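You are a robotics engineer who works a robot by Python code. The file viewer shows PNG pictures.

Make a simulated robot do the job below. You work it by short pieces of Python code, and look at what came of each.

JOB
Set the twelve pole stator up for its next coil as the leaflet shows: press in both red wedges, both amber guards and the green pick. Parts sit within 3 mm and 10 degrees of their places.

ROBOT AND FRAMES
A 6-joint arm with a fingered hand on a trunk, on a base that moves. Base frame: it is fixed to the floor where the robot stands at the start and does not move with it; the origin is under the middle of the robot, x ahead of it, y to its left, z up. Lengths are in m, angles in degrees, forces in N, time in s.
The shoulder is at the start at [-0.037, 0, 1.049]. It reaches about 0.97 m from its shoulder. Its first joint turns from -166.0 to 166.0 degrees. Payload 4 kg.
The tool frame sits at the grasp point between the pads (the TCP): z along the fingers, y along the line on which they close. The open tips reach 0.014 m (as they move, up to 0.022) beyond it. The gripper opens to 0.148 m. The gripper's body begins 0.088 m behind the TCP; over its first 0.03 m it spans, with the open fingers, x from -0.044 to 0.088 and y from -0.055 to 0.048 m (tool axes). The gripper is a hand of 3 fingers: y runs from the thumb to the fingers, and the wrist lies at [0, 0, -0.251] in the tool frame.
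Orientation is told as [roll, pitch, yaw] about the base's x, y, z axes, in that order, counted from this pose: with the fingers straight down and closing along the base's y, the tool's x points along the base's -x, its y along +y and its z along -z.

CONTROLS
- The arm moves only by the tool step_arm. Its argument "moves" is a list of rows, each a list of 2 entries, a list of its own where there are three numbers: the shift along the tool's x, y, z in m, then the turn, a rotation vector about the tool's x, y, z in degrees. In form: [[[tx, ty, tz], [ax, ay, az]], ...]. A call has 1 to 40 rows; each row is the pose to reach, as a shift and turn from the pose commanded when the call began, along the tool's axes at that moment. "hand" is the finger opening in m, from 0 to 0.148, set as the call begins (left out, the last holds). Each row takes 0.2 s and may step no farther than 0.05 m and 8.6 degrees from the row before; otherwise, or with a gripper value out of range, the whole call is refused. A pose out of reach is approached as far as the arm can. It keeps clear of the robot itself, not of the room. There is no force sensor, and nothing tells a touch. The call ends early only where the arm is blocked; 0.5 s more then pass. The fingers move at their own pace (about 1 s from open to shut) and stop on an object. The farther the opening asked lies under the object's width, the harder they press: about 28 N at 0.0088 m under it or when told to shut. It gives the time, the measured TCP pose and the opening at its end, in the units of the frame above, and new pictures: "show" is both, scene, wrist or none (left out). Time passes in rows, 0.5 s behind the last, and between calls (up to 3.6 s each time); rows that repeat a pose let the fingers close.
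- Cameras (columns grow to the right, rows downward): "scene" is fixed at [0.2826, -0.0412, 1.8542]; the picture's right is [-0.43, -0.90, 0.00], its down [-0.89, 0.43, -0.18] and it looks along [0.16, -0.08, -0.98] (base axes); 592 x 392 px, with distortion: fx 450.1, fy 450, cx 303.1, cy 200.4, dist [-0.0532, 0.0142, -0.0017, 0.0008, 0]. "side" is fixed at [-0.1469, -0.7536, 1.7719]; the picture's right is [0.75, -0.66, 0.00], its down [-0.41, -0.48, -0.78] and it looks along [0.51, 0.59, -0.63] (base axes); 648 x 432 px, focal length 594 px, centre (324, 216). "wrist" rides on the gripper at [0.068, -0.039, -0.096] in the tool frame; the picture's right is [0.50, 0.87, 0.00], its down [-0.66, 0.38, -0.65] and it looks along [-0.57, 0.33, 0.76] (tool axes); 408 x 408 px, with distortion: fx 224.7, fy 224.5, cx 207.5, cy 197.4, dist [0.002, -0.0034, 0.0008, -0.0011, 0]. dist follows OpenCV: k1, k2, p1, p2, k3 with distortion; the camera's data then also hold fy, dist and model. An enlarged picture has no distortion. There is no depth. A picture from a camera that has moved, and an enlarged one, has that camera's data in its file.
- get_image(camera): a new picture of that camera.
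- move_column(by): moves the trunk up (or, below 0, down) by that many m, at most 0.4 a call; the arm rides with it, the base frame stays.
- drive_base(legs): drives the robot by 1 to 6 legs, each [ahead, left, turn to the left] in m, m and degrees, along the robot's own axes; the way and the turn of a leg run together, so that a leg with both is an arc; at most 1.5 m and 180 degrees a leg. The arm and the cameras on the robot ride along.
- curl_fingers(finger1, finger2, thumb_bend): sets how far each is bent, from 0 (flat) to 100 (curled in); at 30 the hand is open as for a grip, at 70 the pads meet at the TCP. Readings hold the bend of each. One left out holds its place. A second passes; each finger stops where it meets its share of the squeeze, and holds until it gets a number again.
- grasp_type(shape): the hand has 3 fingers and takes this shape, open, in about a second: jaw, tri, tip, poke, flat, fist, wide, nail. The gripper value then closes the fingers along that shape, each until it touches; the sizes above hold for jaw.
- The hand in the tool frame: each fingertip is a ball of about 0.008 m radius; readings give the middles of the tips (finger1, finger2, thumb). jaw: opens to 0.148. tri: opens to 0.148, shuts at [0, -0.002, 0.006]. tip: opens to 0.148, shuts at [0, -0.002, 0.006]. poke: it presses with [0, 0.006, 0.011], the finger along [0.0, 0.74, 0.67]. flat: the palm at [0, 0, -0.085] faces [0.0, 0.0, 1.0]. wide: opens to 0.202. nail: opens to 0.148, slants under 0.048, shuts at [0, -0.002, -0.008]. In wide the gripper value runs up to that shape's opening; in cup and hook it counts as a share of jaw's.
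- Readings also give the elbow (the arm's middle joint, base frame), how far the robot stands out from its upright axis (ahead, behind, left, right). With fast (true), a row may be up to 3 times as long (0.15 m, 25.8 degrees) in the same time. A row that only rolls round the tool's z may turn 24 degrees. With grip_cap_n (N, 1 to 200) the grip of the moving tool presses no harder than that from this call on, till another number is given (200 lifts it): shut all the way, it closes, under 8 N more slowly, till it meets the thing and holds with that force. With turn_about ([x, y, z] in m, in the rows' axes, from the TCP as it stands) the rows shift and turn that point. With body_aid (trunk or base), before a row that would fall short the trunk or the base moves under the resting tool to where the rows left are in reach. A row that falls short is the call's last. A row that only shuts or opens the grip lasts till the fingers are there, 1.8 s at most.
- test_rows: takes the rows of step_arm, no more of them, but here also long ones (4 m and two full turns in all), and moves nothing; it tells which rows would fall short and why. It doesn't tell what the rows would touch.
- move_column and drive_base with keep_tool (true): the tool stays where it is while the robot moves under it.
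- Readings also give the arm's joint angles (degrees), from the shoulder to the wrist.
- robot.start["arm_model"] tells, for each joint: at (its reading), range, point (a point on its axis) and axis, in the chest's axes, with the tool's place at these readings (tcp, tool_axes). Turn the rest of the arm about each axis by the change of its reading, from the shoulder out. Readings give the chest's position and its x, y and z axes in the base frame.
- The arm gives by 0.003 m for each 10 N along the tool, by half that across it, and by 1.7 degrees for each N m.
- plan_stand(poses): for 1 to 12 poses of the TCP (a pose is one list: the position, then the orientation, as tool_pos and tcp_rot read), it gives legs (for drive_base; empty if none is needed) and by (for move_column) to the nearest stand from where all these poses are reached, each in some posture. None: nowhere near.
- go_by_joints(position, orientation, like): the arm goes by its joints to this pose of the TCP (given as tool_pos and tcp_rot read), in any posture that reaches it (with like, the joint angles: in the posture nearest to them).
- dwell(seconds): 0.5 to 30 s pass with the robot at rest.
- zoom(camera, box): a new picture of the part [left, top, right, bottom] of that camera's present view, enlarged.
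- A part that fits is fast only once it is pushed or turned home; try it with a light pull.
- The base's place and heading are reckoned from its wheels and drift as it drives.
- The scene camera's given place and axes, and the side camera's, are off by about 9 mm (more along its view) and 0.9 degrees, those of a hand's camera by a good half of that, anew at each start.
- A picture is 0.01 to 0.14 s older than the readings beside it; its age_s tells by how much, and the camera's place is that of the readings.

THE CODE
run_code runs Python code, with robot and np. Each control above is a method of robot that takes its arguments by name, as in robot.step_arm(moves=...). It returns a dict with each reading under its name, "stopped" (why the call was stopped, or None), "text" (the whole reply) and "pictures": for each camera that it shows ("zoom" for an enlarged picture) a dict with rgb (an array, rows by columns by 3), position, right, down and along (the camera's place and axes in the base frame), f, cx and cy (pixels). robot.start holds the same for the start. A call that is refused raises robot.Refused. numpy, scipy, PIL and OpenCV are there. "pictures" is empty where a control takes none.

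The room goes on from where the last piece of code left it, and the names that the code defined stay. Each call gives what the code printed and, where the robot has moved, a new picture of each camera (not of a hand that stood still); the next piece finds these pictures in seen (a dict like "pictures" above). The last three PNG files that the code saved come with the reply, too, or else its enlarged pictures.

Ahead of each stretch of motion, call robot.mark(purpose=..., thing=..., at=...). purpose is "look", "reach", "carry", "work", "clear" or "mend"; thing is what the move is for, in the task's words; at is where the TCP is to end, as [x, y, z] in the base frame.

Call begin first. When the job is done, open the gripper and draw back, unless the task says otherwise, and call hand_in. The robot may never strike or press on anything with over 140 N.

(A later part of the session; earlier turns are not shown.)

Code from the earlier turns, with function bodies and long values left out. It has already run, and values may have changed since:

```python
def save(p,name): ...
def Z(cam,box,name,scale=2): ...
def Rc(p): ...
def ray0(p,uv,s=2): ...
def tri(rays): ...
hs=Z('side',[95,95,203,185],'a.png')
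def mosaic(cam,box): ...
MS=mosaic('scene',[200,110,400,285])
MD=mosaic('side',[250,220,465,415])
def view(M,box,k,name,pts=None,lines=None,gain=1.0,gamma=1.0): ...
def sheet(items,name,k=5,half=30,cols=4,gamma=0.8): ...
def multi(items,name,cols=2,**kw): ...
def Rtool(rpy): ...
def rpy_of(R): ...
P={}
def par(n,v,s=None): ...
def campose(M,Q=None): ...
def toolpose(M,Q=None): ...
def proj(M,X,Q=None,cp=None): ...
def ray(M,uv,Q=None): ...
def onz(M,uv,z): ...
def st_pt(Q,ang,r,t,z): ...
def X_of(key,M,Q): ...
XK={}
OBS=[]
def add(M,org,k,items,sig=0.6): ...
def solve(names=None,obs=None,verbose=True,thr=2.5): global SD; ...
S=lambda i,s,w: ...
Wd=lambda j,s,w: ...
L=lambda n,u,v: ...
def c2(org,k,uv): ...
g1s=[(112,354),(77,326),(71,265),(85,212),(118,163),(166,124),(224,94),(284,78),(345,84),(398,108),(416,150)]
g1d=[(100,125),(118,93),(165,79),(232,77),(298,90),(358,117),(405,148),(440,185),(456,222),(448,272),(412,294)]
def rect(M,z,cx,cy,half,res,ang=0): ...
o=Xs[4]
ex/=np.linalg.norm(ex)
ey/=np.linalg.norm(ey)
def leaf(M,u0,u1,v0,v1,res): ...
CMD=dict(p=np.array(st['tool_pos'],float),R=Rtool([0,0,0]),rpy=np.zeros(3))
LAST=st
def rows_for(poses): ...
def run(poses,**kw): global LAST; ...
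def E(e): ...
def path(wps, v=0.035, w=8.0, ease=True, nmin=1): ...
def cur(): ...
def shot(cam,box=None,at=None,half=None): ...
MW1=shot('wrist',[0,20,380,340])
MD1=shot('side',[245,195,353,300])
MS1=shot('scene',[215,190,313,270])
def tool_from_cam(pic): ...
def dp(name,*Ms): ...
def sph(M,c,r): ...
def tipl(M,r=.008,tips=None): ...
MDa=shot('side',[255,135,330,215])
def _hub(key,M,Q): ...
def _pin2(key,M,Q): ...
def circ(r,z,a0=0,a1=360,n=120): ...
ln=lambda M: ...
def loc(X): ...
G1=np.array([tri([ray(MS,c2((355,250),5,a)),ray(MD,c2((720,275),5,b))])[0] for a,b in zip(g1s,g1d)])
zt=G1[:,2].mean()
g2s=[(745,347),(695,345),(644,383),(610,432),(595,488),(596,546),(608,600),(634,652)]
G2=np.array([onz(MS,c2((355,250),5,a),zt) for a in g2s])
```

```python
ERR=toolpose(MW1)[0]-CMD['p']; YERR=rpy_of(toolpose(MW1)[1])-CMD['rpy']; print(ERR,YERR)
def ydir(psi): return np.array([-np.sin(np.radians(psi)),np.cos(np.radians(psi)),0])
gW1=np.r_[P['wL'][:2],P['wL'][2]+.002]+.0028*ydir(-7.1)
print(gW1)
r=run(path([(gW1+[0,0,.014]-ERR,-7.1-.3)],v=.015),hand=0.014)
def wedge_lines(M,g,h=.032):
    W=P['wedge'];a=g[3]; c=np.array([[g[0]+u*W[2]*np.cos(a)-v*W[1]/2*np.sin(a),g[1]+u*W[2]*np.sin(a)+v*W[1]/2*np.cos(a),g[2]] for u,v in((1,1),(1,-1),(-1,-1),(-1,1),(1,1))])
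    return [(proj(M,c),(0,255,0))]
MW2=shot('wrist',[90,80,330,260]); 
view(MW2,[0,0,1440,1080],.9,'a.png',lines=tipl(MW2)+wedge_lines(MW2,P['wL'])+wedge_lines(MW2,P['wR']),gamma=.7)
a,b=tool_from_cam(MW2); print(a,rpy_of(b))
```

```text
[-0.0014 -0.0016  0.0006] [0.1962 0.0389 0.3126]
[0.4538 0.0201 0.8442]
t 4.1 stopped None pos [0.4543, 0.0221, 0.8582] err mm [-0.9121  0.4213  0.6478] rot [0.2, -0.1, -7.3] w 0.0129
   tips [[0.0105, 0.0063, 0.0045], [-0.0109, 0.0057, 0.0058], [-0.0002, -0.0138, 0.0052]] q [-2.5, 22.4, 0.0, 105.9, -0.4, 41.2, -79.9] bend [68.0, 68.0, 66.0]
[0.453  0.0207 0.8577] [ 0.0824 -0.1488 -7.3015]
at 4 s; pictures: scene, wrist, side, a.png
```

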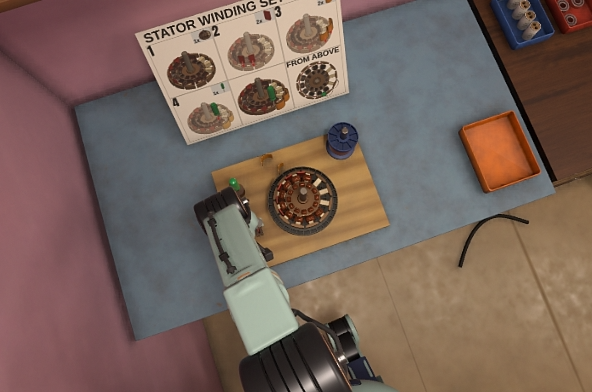

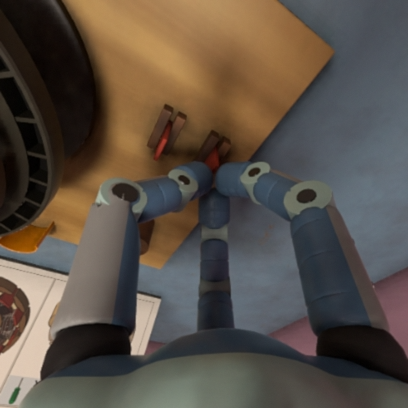

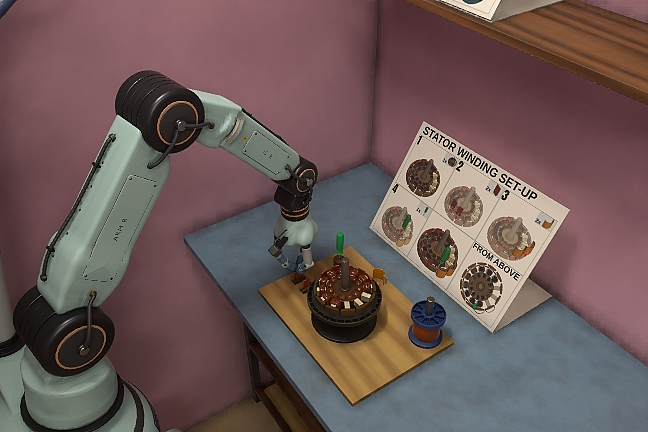

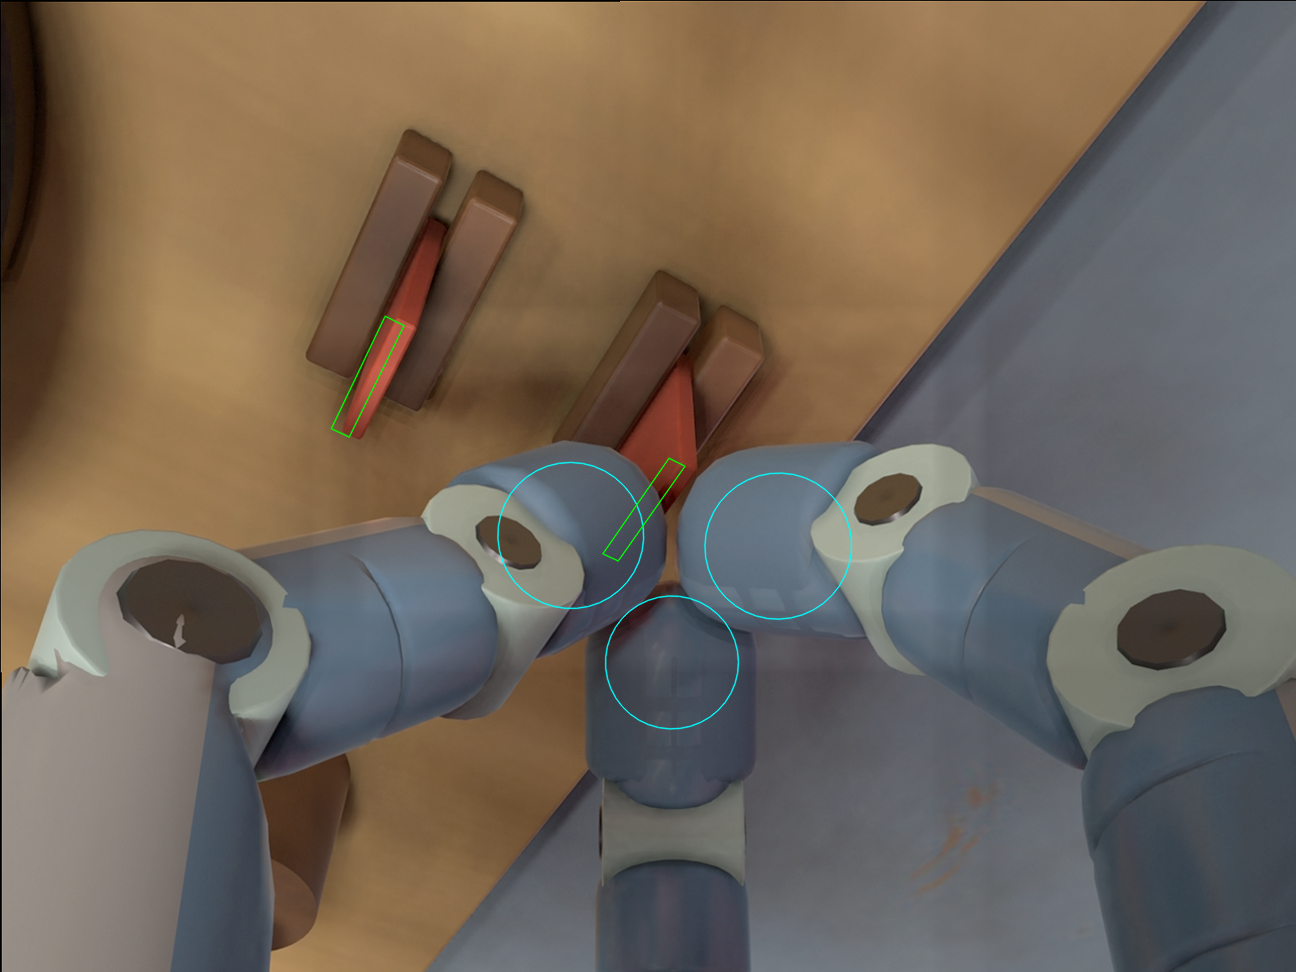

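```python
MW2b=shot('wrist',[90,80,330,260]); MD2=shot('side',[245,225,353,297])
view(MW2b,[400,350,1150,950],1.6,'a.png',lines=tipl(MW2b),gamma=.7)
view(MD2,[130,60,430,400],3.5,'b.png',lines=tipl(MD2)+wedge_lines(MD2,P['wL']),gamma=.7)
def pin_from(M,uv,ph,w):
    p,d=ray(M,uv); tp,tR=toolpose(M); p=tR.T@(p-tp); d=tR.T@d; a=np.radians(ph); n=np.array([-np.sin(a),np.cos(a),0]); x=p+d*(w-p@n)/(d@n)
    return np.array([x@[np.cos(a),np.sin(a),0],x[2]])
print(pin_from(MW2,np.array((509,541))/.9,270,.0083),pin_from(MW2,np.array((190,609))/.9,270,.009),pin_from(MW2,np.array((888,498))/.9,30,-.0087),pin_from(MW2,np.array((1171,629))/.9,30,-.0093))
print(LAST['text'])
```

```text
[ 0.0239 -0.0131] [ 0.0467 -0.0381] [ 0.0267 -0.0083] [ 0.0435 -0.038 ]
time: 4.1
tool_pos: [0.4543, 0.0221, 0.8582]
tcp_rot: [0.2, -0.1, -7.3]
grip_width: 0.0129
shape: jaw
bend: [68.0, 68.0, 66.0]
fingertips: [[0.0105, 0.0063, 0.0045], [-0.0109, 0.0057, 0.0058], [-0.0002, -0.0138, 0.0052]]
joint angles: [-2.5, 22.4, 0.0, 105.9, -0.4, 41.2, -79.9]
elbow: [0.1979, 0.0112, 1.3413]
joints allow a turn about the tool's z of: [250.0, -90.0]
trunk travel left (down, up): [-0.2, 0.117]
robot x, y, heading: [0.0006, -0.0023, 0.1]
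stands out: [0.51, 0.309, 0.357, 0.26]
chest position: [-0.0674, -0.0001, 1.0542]
chest axes: [[0.9839, 0.0, -0.1788], [0.0, 1.0, 0.0], [0.1788, 0.0, 0.9839]]
at 4 s; pictures: a.png, b.png
```

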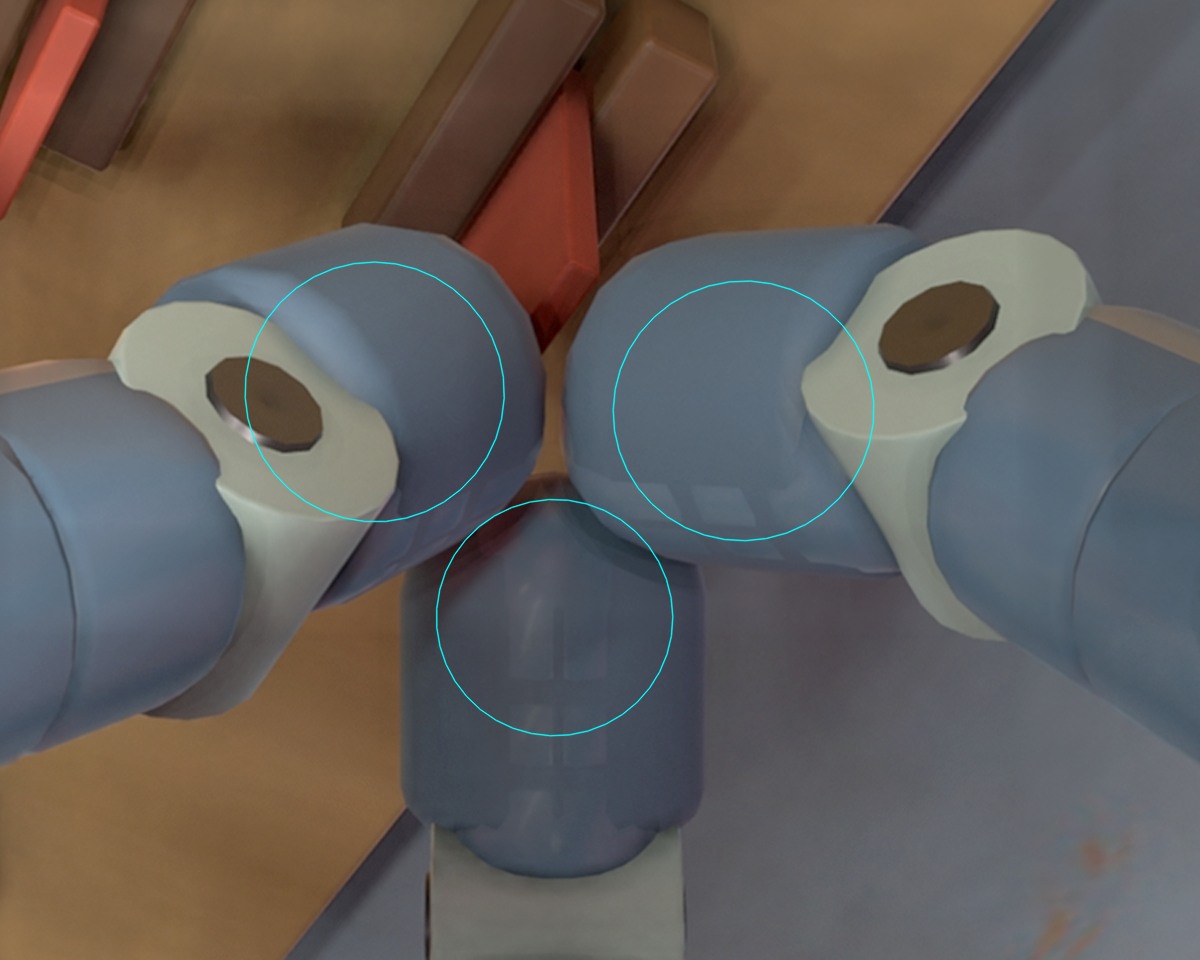

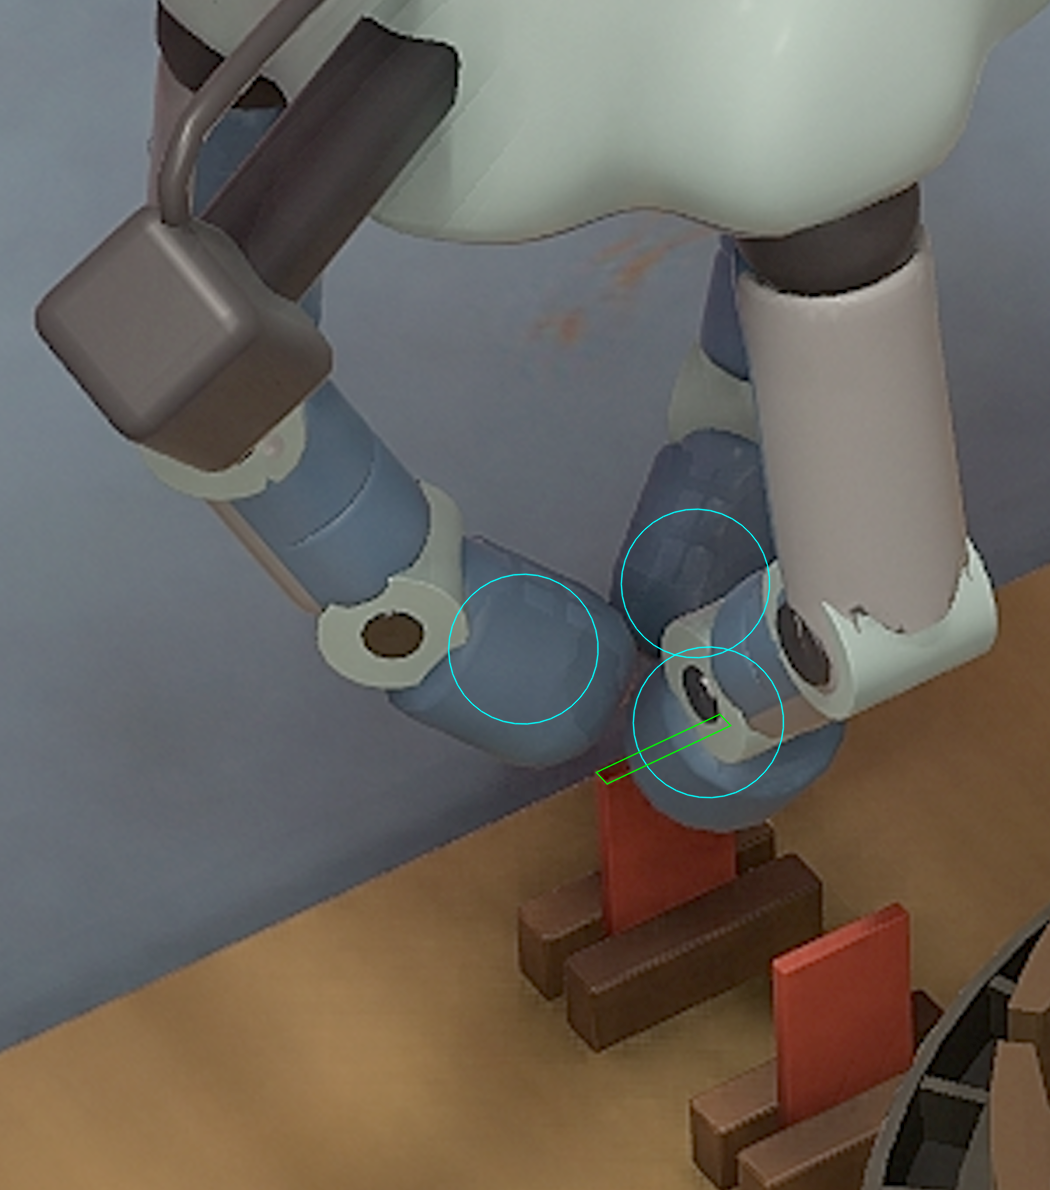

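```python
LAST=robot.dwell(seconds=0.5); print(LAST['text'])
MW2c=shot('wrist',[90,80,330,260]); view(MW2c,[400,350,1150,950],1.6,'a.png',lines=tipl(MW2c),gamma=.7)
a,b=tool_from_cam(MW2c); print(a,rpy_of(b))
```

```text
time: 4.6
tool_pos: [0.4542, 0.0221, 0.8583]
tcp_rot: [0.2, -0.1, -7.3]
grip_width: 0.0139
shape: jaw
bend: [66.0, 66.0, 66.0]
fingertips: [[0.0137, 0.0068, 0.006], [-0.0138, 0.007, 0.0061], [-0.0011, -0.0152, 0.0063]]
joint angles: [-2.5, 22.4, 0.0, 106.0, -0.4, 41.2, -79.9]
elbow: [0.1979, 0.0112, 1.3413]
trunk travel left (down, up): [-0.2, 0.117]
robot x, y, heading: [0.0006, -0.0023, 0.1]
stands out: [0.51, 0.309, 0.357, 0.26]
chest position: [-0.0674, -0.0001, 1.0542]
chest axes: [[0.9839, 0.0, -0.1789], [0.0, 1.0, 0.0], [0.1789, 0.0, 0.9839]]
[0.4529 0.0207 0.8578] [ 0.0833 -0.1526 -7.3112]
at 5 s; pictures: scene, wrist, side, a.png
```

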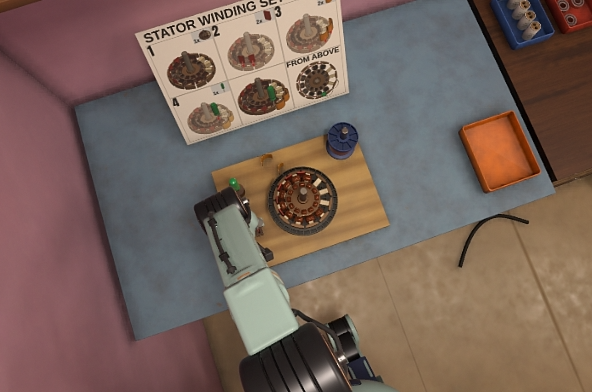

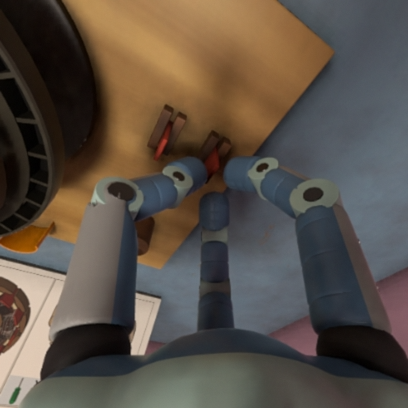

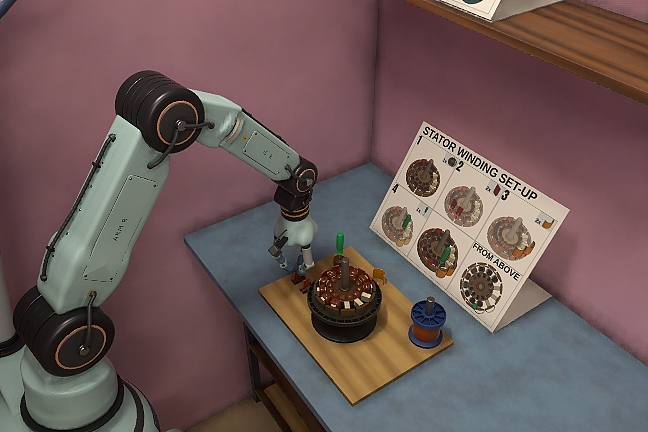

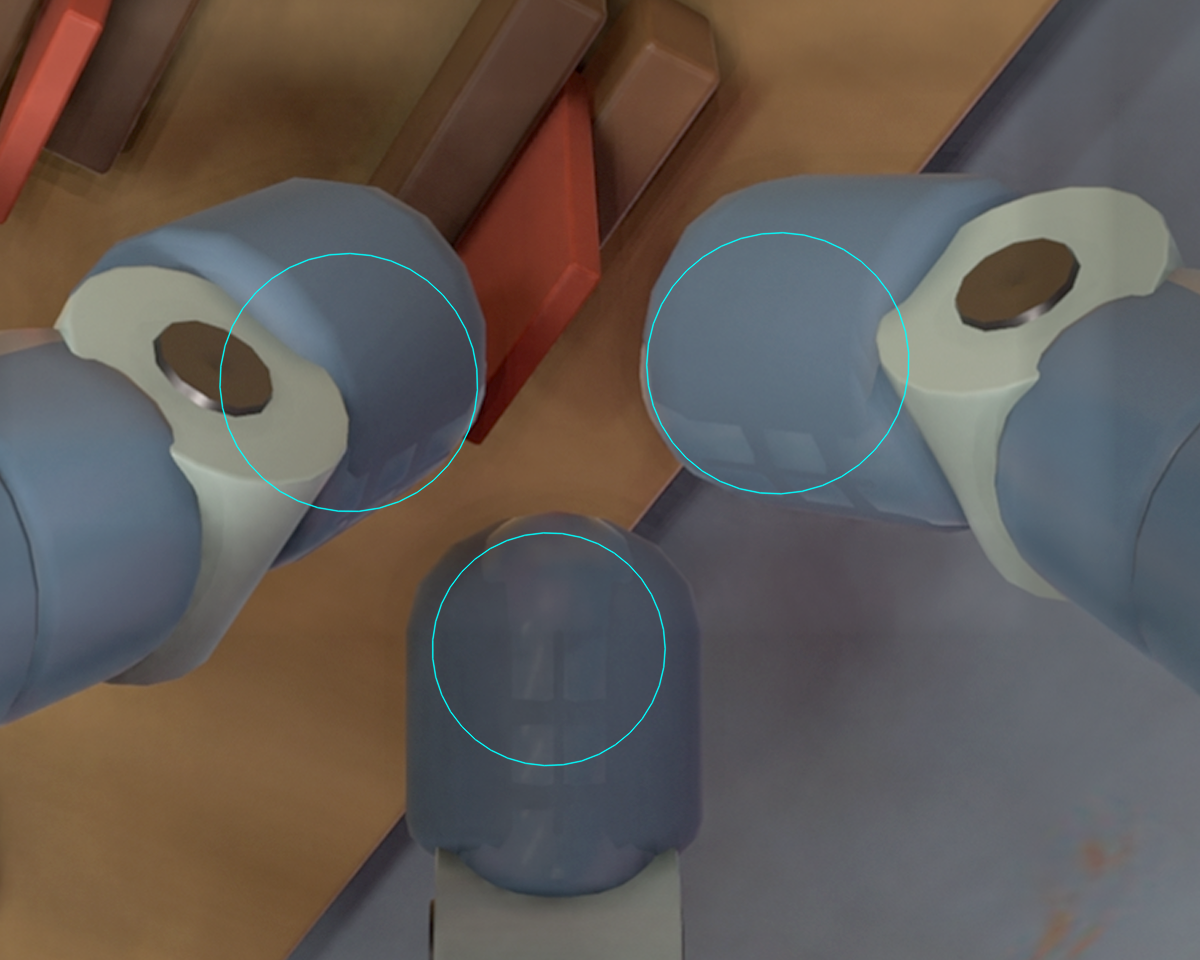

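```python
def pred(M,keys): return [proj(M,X_of(k,M,P)) for k in keys]
MW2d=shot('wrist',[0,0,408,280])
k2=[L('wR',-1,-1),L('wR',-1,1),L('wR',1,-1),L('wR',1,1),L('wL',-1,-1),L('wL',-1,1),L('wL',1,1),('board',-1,1),('board',1,1)]
u2=[u+np.array([13,5]) for u in pred(MW2d,k2)]
sheet([(MW2d,u) for u in u2],'a.png',k=5,half=30,gamma=.7)
```

```text
at 5 s; pictures: a.png
```

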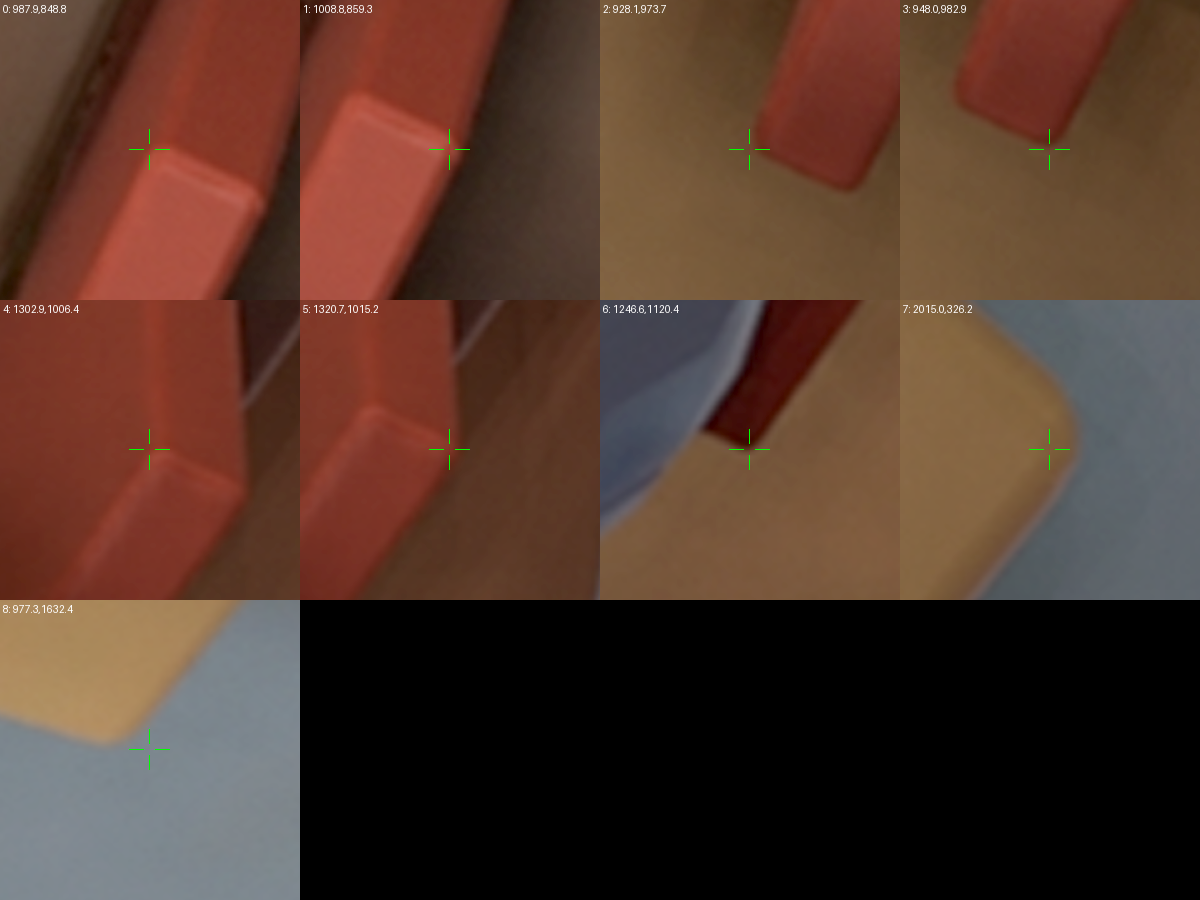

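```python
def addsheet(M,keys,us,picks,sig=1.2,k=5,S_=300,cols=4):
    for i,(key,u,pk) in enumerate(zip(keys,us,picks)):
        if pk is None: continue
        c=np.array([(i%cols+.5)*S_,(i//cols+.5)*S_]); s=pk[2] if len(pk)>2 else sig
        OBS.append((M,key,np.array(u)+(np.array(pk[:2])-c)/k,s))
dp('dp2',MW2d,MW2c,MD2)
addsheet(MW2d,k2,u2,[(155,143),(466,146),(750,147),(1055,149),(158,451),(459,444),(749,453),(1082,435,3),(122,752,3)])
solve()
for n in ['wrist','stator','wL','wR','wedge','dp0','dp1','dp2']: print(n,P[n],SD[n])
def report(M):
    tp,tR=toolpose(M); a,b=tool_from_cam(M)
    print('true',tp,rpy_of(tR),' true-cmd mm',(tp-CMD['p'])*1e3,'true-read',(tp-M['pose'][0])*1e3,'true-cam',(tp-a)*1e3,rpy_of(b)); return tp,tR
tp,tR=report(MW2d); print('wedge top in tool',tR.T@(P['wL'][:3]-tp))
```

```text
rms(sig) 0.6246433834263257
wrist [-0.0052  0.0003 -0.0094  0.0111 -0.0017 -0.0061] [0.0004 0.0005 0.0006 0.0017 0.0022 0.0022]
stator [ 0.4542 -0.1333  0.9024 -0.6494] [0.0008 0.0008 0.0011 0.0023]
wL [ 0.4532  0.0179  0.8431 -0.1217] [0.0006 0.0006 0.0013 0.0065]
wR [ 0.4488 -0.0168  0.8432 -0.1263] [0.0006 0.0007 0.0012 0.0055]
wedge [0.0554 0.0022 0.0079 0.011 ] [0.0001 0.     0.     0.0001]
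dp0 [-0.0002  0.0003 -0.     -0.0002 -0.0006  0.0005] [0.0006 0.0007 0.0007 0.0018 0.0017 0.0017]
dp1 [-0.0003  0.0003  0.0003  0.0002  0.0006  0.0001] [0.0005 0.0006 0.0005 0.0018 0.0013 0.0017]
dp2 [ 0.0003 -0.0008 -0.0004 -0.0003  0.0004  0.0001] [0.0005 0.0006 0.0006 0.002  0.0018 0.0017]
true [0.4545 0.0213 0.8579] [ 0.1818 -0.078  -7.2944]  true-cmd mm [-0.7411 -0.379   0.3877] true-read [ 0.2709 -0.8003 -0.3602] true-cam [1.602  0.6006 0.1008] [ 0.0833 -0.1526 -7.3112]
wedge top in tool [ 0.0009 -0.0036  0.0148]
at 5 s; pictures: none, as the robot has not moved
```

```python
d=tR@np.array([.0009,-.0008,.0128])
r=run(path([(CMD['p']+d,-7.3)],v=.008))
r=run([(CMD['p'],CMD['rpy'])],hand=0.0,grip_cap_n=12)
MW3=shot('wrist',[110,90,310,250]); MD3=shot('side',[245,235,353,307])
view(MW3,[250,200,1050,900],1.5,'a.png',lines=tipl(MW3)+wedge_lines(MW3,P['wL']),gamma=.7)
view(MD3,[130,60,430,360],3.5,'b.png',lines=tipl(MD3)+wedge_lines(MD3,P['wL']),gamma=.7)
```

```text
t 5.6 stopped None pos [0.4538, 0.0199, 0.8454] err mm [-0.4402 -1.1375  0.6515] rot [0.2, -0.1, -7.3] w 0.0139
   tips [[0.0137, 0.0068, 0.006], [-0.0138, 0.007, 0.0061], [-0.0011, -0.0152, 0.0063]] q [-2.4, 23.7, 0.0, 106.5, -0.4, 39.4, -80.0] bend [66.0, 66.0, 66.0]
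t 6.5 stopped None pos [0.4533, 0.0199, 0.8446] err mm [-0.9402 -1.1375 -0.1485] rot [0.2, -0.1, -7.3] w 0.0047
   tips [[0.0074, 0.0041, 0.0047], [-0.0066, 0.0024, 0.0047], [-0.0001, -0.0095, 0.0053]] q [-2.5, 23.7, 0.0, 106.4, -0.4, 39.4, -79.9] bend [70.0, 71.0, 68.0]
at 6 s; pictures: scene, wrist, side, a.png, b.png
```

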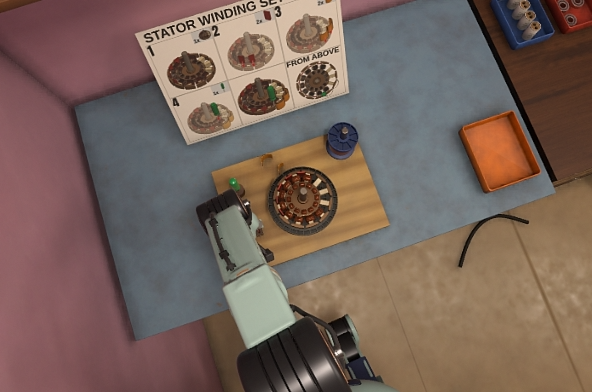

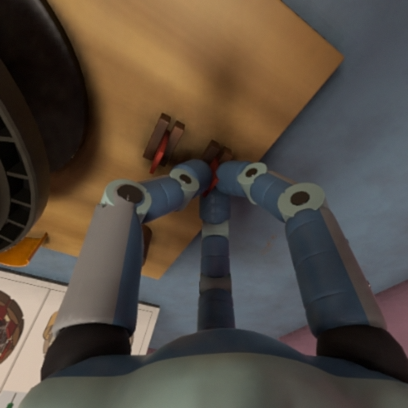

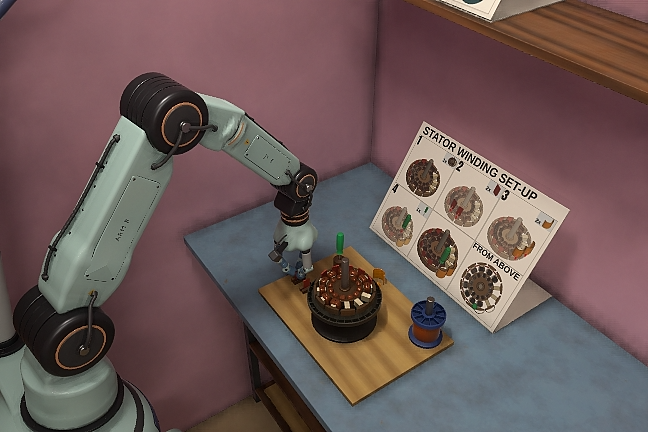

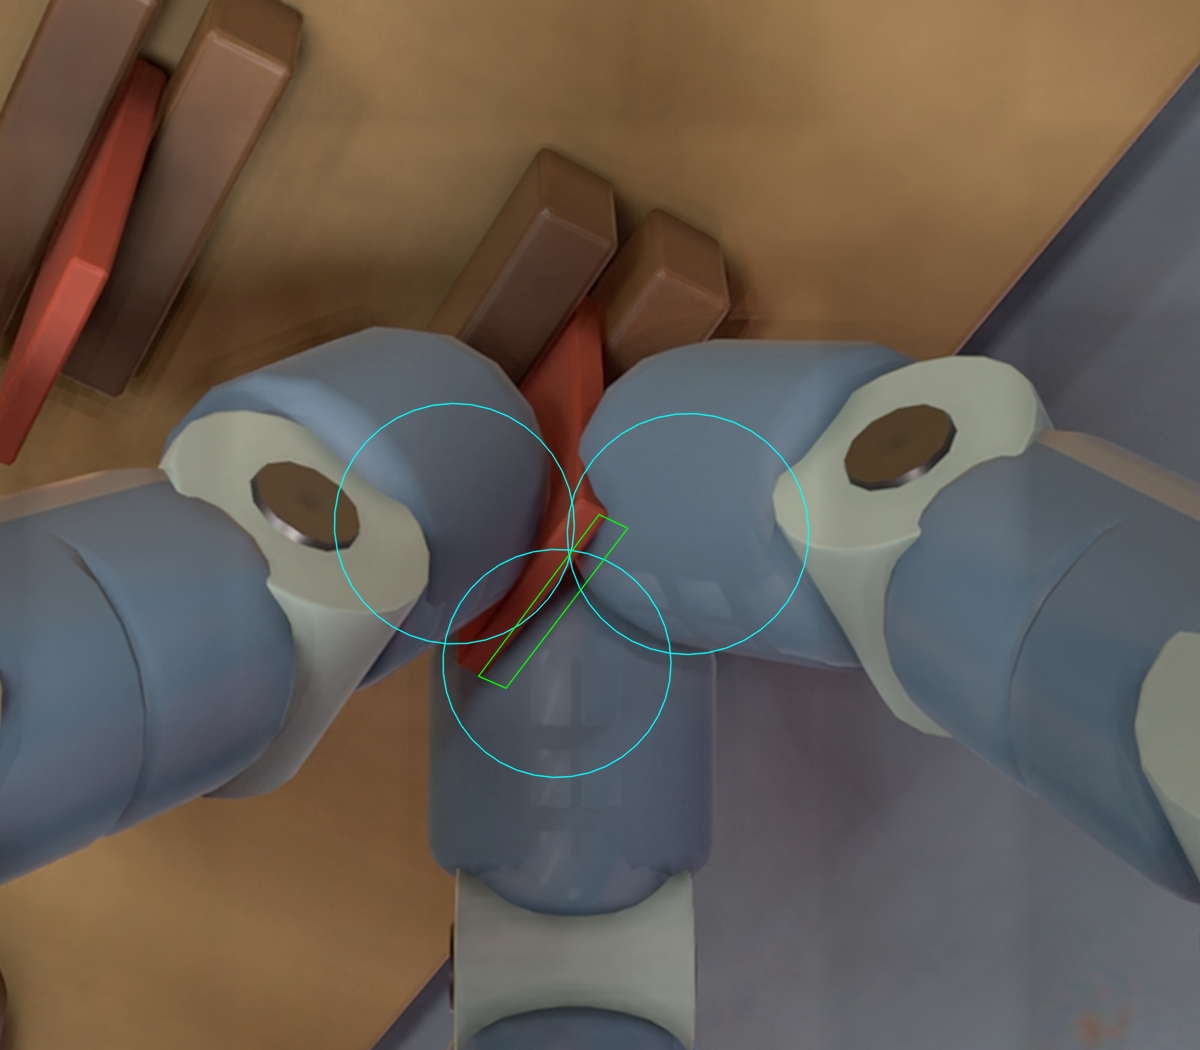

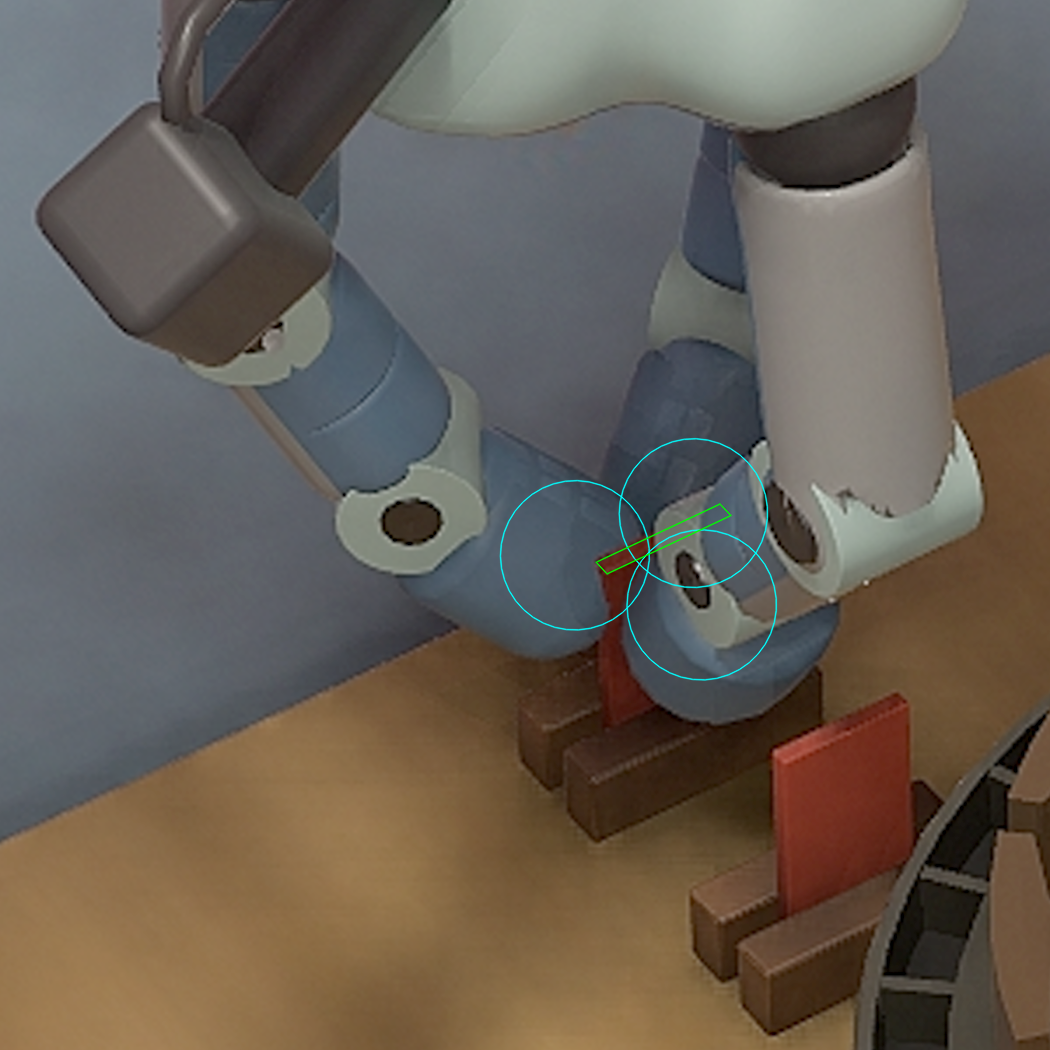

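```python
def hand_spheres(r):
    out=[]
    for ph,th in((30,0),(150,0),(270,1)):
        xs=[10.5,20.2,82]
        Mr=np.interp(r,xs,[46.5,51.8,67.1] if th else [43.5,49.4,66.6]);Mz=np.interp(r,xs,[-38,-39,-46.3])
        Dr=np.interp(r,xs,[23.5,31.7,79.3] if th else [26.7,36.1,78]);Dz=np.interp(r,xs,[-13,-12.3,-14.9] if th else [-8.3,-7.8,-14.4])
        pts=[(38,-88,11),(Mr,Mz,11),(Dr,Dz,10),(r+1.2,6.8,9.7)]
        a=np.radians(ph)
        for (p,q) in zip(pts[:-1],pts[1:]):
            for t in np.linspace(0,1,7):
                u=np.array(p)*(1-t)+np.array(q)*t; out.append([u[0]*np.cos(a),u[0]*np.sin(a),u[1],u[2]])
    for a in np.radians(np.arange(0,360,30)):
        for rr in(12,28): out.append([rr*np.cos(a),rr*np.sin(a),-101,16])
    out+= [[74,-42.5,-104,19],[58,-33,-115,12]]
    return np.array(out)/1e3
def sd_cyl(X,c,r,z0,z1,rin=0):
    rho=np.hypot(X[:,0]-c[0],X[:,1]-c[1]); a=np.maximum(rho-r,rin-rho if rin else -1); b=np.maximum(X[:,2]-z1,z0-X[:,2])
    return np.minimum(np.maximum(a,b),0)+np.hypot(np.maximum(a,0),np.maximum(b,0))
def sd_wall(X,poly,z0,z1,t):
    d=np.full(len(X),9.)
    for a,b in zip(poly[:-1],poly[1:]):
        a=np.array(a[:2]);b=np.array(b[:2]); s=np.clip((X[:,:2]-a)@(b-a)/((b-a)@(b-a)),0,1); d=np.minimum(d,np.linalg.norm(X[:,:2]-a-s[:,None]*(b-a),axis=1))
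    a=d-t;b=np.maximum(X[:,2]-z1,z0-X[:,2]); return np.minimum(np.maximum(a,b),0)+np.hypot(np.maximum(a,0),np.maximum(b,0))
def obstacles():
    c=P['stator'];z=c[2];zb=P['board'][2]
    O={'shaft':lambda X:sd_cyl(X,c,.008,z,z+.0785),'stator':lambda X:sd_cyl(X,c,.0638,z-.021,z),'coils':lambda X:sd_cyl(X,c,.052,z-.02,z+.0073),'plate':lambda X:sd_cyl(X,c,.0778,z-.031,z-.021),'foot':lambda X:sd_cyl(X,c,.072,zb,zb+.008),
       'spool':lambda X:sd_cyl(X,P['spool'],.036,zb,P['spool'][2]),'board':lambda X:X[:,2]-zb,'leaflet':lambda X:-(X-o)@np.cross(ey,ex)*np.sign(np.cross(ey,ex)[0])}
    for j in STATE['wedges']: O['W%d'%j]=lambda X,j=j:sd_wall(X,[st_pt(P,30*j+15,.0555,s*.007,0) for s in(1,-1)],z-.02,z+.011,.0012)
    for n in STATE['loose']:
        if n in('wL','wR'):
            g=P[n];u=.007*np.array([np.cos(g[3]),np.sin(g[3])]);O[n]=lambda X,g=g,u=u:sd_wall(X,[g[:2]+u,g[:2]-u],zb,g[2],.0012)
        elif n=='pick': O[n]=lambda X:sd_cyl(X,P['picktop'],.0088,zb,P['picktop'][2])
        else: O[n]=lambda X,n=n:sd_wall(X,GP[n],zb,zb+.0305,.0005)
    for n,(poly,z0,z1) in STATE['extra'].items(): O[n]=lambda X,poly=poly,z0=z0,z1=z1:sd_wall(X,poly,z0,z1,.0005)
    return O
STATE=dict(wedges=[0,1,2,3,4],loose=['wR','pick','G1','G2'],extra={}); GP={'G1':G1,'G2':np.r_[G2,[[.5385,-.1205,0],[.5348,-.1238,0],[.5347,-.1274,0]]]}
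def clear(poses,r,held=None,start=True,show=5):
    Hs=hand_spheres(r)
    if held is not None: Hs=np.r_[Hs,held]
    O=obstacles(); best={}
    seq=([(CMD['p'],CMD['rpy'])] if start else [])+list(poses)
    if len(seq)==1: seq=seq*2
    for i,((p,e),(p2,e2)) in enumerate(zip(seq[:-1],seq[1:])):
        for t in(.25,.5,.75,1):
            X=(np.array(p)*(1-t)+np.array(p2)*t)+Hs[:,:3]@Rtool(E(e)*(1-t)+E(e2)*t).T
            for n,f in O.items():
                d=f(X)-Hs[:,3]; j=d.argmin()
                if n not in best or d[j]<best[n][0]: best[n]=(d[j],i,j)
    print('clearance:',[(n,round(float(v[0])*1e3,1),'row%d'%v[1],'sph%d'%v[2]) for n,v in sorted(best.items(),key=lambda x:x[1][0])[:show]])
heldW=np.array([[x,-.0035,z,.0015] for x in(-.007,0,.007) for z in(.012,.022,.033)])
th0=np.degrees(P['stator'][3]); print(th0)
psi=th0+165-270
hov=st_pt(P,165,.0555-.0035,0,.034+.014); print(psi,hov)
p0=CMD['p'].copy()
ps=path([(p0+[0,0,.012],-7.3)],v=.008,ease=False)
sv=dict(CMD); CMD.update(p=ps[-1][0],rpy=ps[-1][1])
ps+=path([(p0+[0,0.001,.05],-12),((.44,-.005,.955),-60),((.42,-.06,.972),-125),(hov+[-.002,.003,.008],psi+2),(hov,psi)],v=.03,w=8.4)
CMD.update(sv)
print(len(ps)); clear(ps,12,heldW); print(robot.test_rows(moves=rows_for(ps))['text'])
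for p,e in ps: print(p,e)
```

```text
-37.20632609270712
-142.20632609270712 [ 0.4224 -0.0922  0.9504]
21
clearance: [('board', 1.0, 'row0', 'sph91'), ('coils', 7.0, 'row20', 'sph94'), ('wR', 8.8, 'row0', 'sph58'), ('W4', 13.1, 'row20', 'sph97'), ('stator', 13.5, 'row20', 'sph91')]
every row is in reach
fingertips at the last pose, as now bent (base frame): [[0.43, -0.091, 0.945], [0.419, -0.098, 0.945], [0.416, -0.084, 0.945]]
[0.4542 0.021  0.8507] [ 0.   0.  -7.3]
[0.4542 0.021  0.8567] [ 0.   0.  -7.3]
[0.4542 0.0216 0.8664] [ 0.      0.     -7.9828]
[0.4542 0.022  0.8928] [  0.       0.     -11.5478]
[0.4529 0.0197 0.914 ] [  0.       0.     -19.5032]
[0.4506 0.0155 0.9268] [  0.       0.     -27.5849]
[0.448  0.0107 0.9365] [  0.       0.     -35.6666]
[0.4453 0.0057 0.9442] [  0.       0.     -43.7484]
[0.4426 0.0004 0.9504] [  0.       0.     -51.8301]
[ 0.44   -0.0049  0.955 ] [  0.       0.     -59.9118]
[ 0.4374 -0.0103  0.9584] [  0.       0.     -67.9936]
[ 0.4344 -0.0158  0.9615] [  0.       0.     -76.0753]
[ 0.4312 -0.0216  0.9643] [  0.      0.    -84.157]
[ 0.4281 -0.0276  0.9667] [  0.       0.     -92.2387]
[ 0.4252 -0.0342  0.9688] [   0.        0.     -100.3205]
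[ 0.4227 -0.0415  0.9704] [   0.        0.     -108.4022]
[ 0.4208 -0.0497  0.9715] [   0.        0.     -116.4839]
[ 0.42   -0.0594  0.972 ] [   0.        0.     -124.5656]
[ 0.4201 -0.0737  0.9686] [   0.        0.     -132.6474]
[ 0.4204 -0.089   0.9587] [   0.        0.     -140.0556]
[ 0.4224 -0.0922  0.9504] [   0.        0.     -142.2063]
at 6 s; pictures: scene, wrist, side
```

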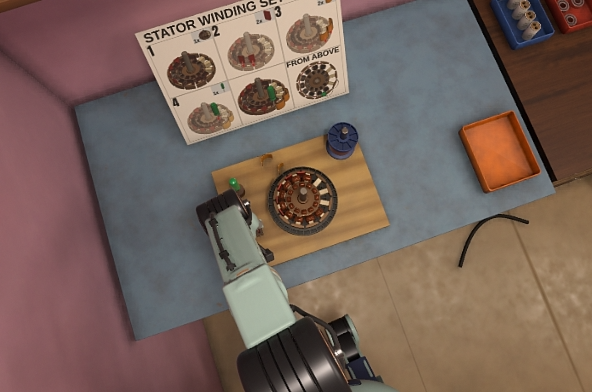

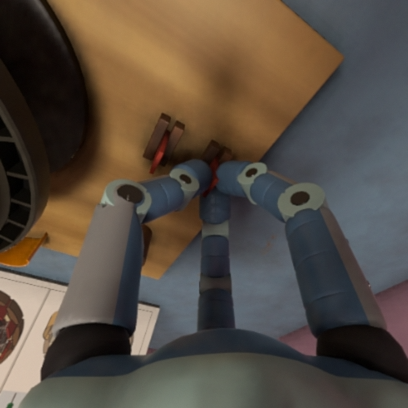

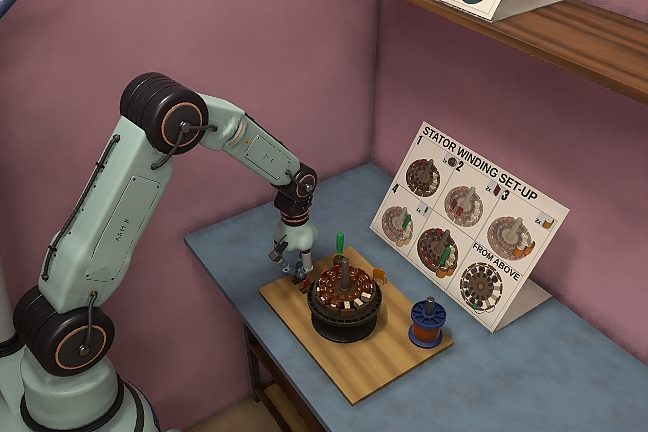

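```python
robot.mark(purpose='carry',thing='first red wedge',at=st_pt(P,165,.052,0,.024).round(4).tolist())
r=run(ps)
MW4=shot('wrist',[30,0,400,290]); MD4=shot('side',at=cur()[0]+[0,0,-.01],half=(54,50))
def stator_lines(M,poles=range(12),col=(0,255,0)):
    out=[]
    for i in poles:
        for s in(1,-1): out.append((proj(M,np.array([X_of(S(i,s,w),M,P) for w in 'iob'])),col))
    return out
view(MW4,[0,0,2220,1740],.6,'a.png',lines=tipl(MW4),gamma=.7)
view(MD4,[100,80,550,560],2.6,'b.png',lines=tipl(MD4),gamma=.7)
```

```text
t 11.1 stopped None pos [0.4224, -0.0924, 0.9506] err mm [ 0.0174 -0.1813  0.2215] rot [0.1, -0.1, -142.2] w 0.0048
   tips [[0.0059, 0.0041, 0.0038], [-0.0046, 0.0028, 0.0048], [-0.0001, -0.0093, 0.0049]] q [12.0, 11.4, 0.0, 106.3, 2.4, 52.2, 38.8] bend [71.0, 71.0, 68.0]
at 11 s; pictures: scene, wrist, side, a.png, b.png
```

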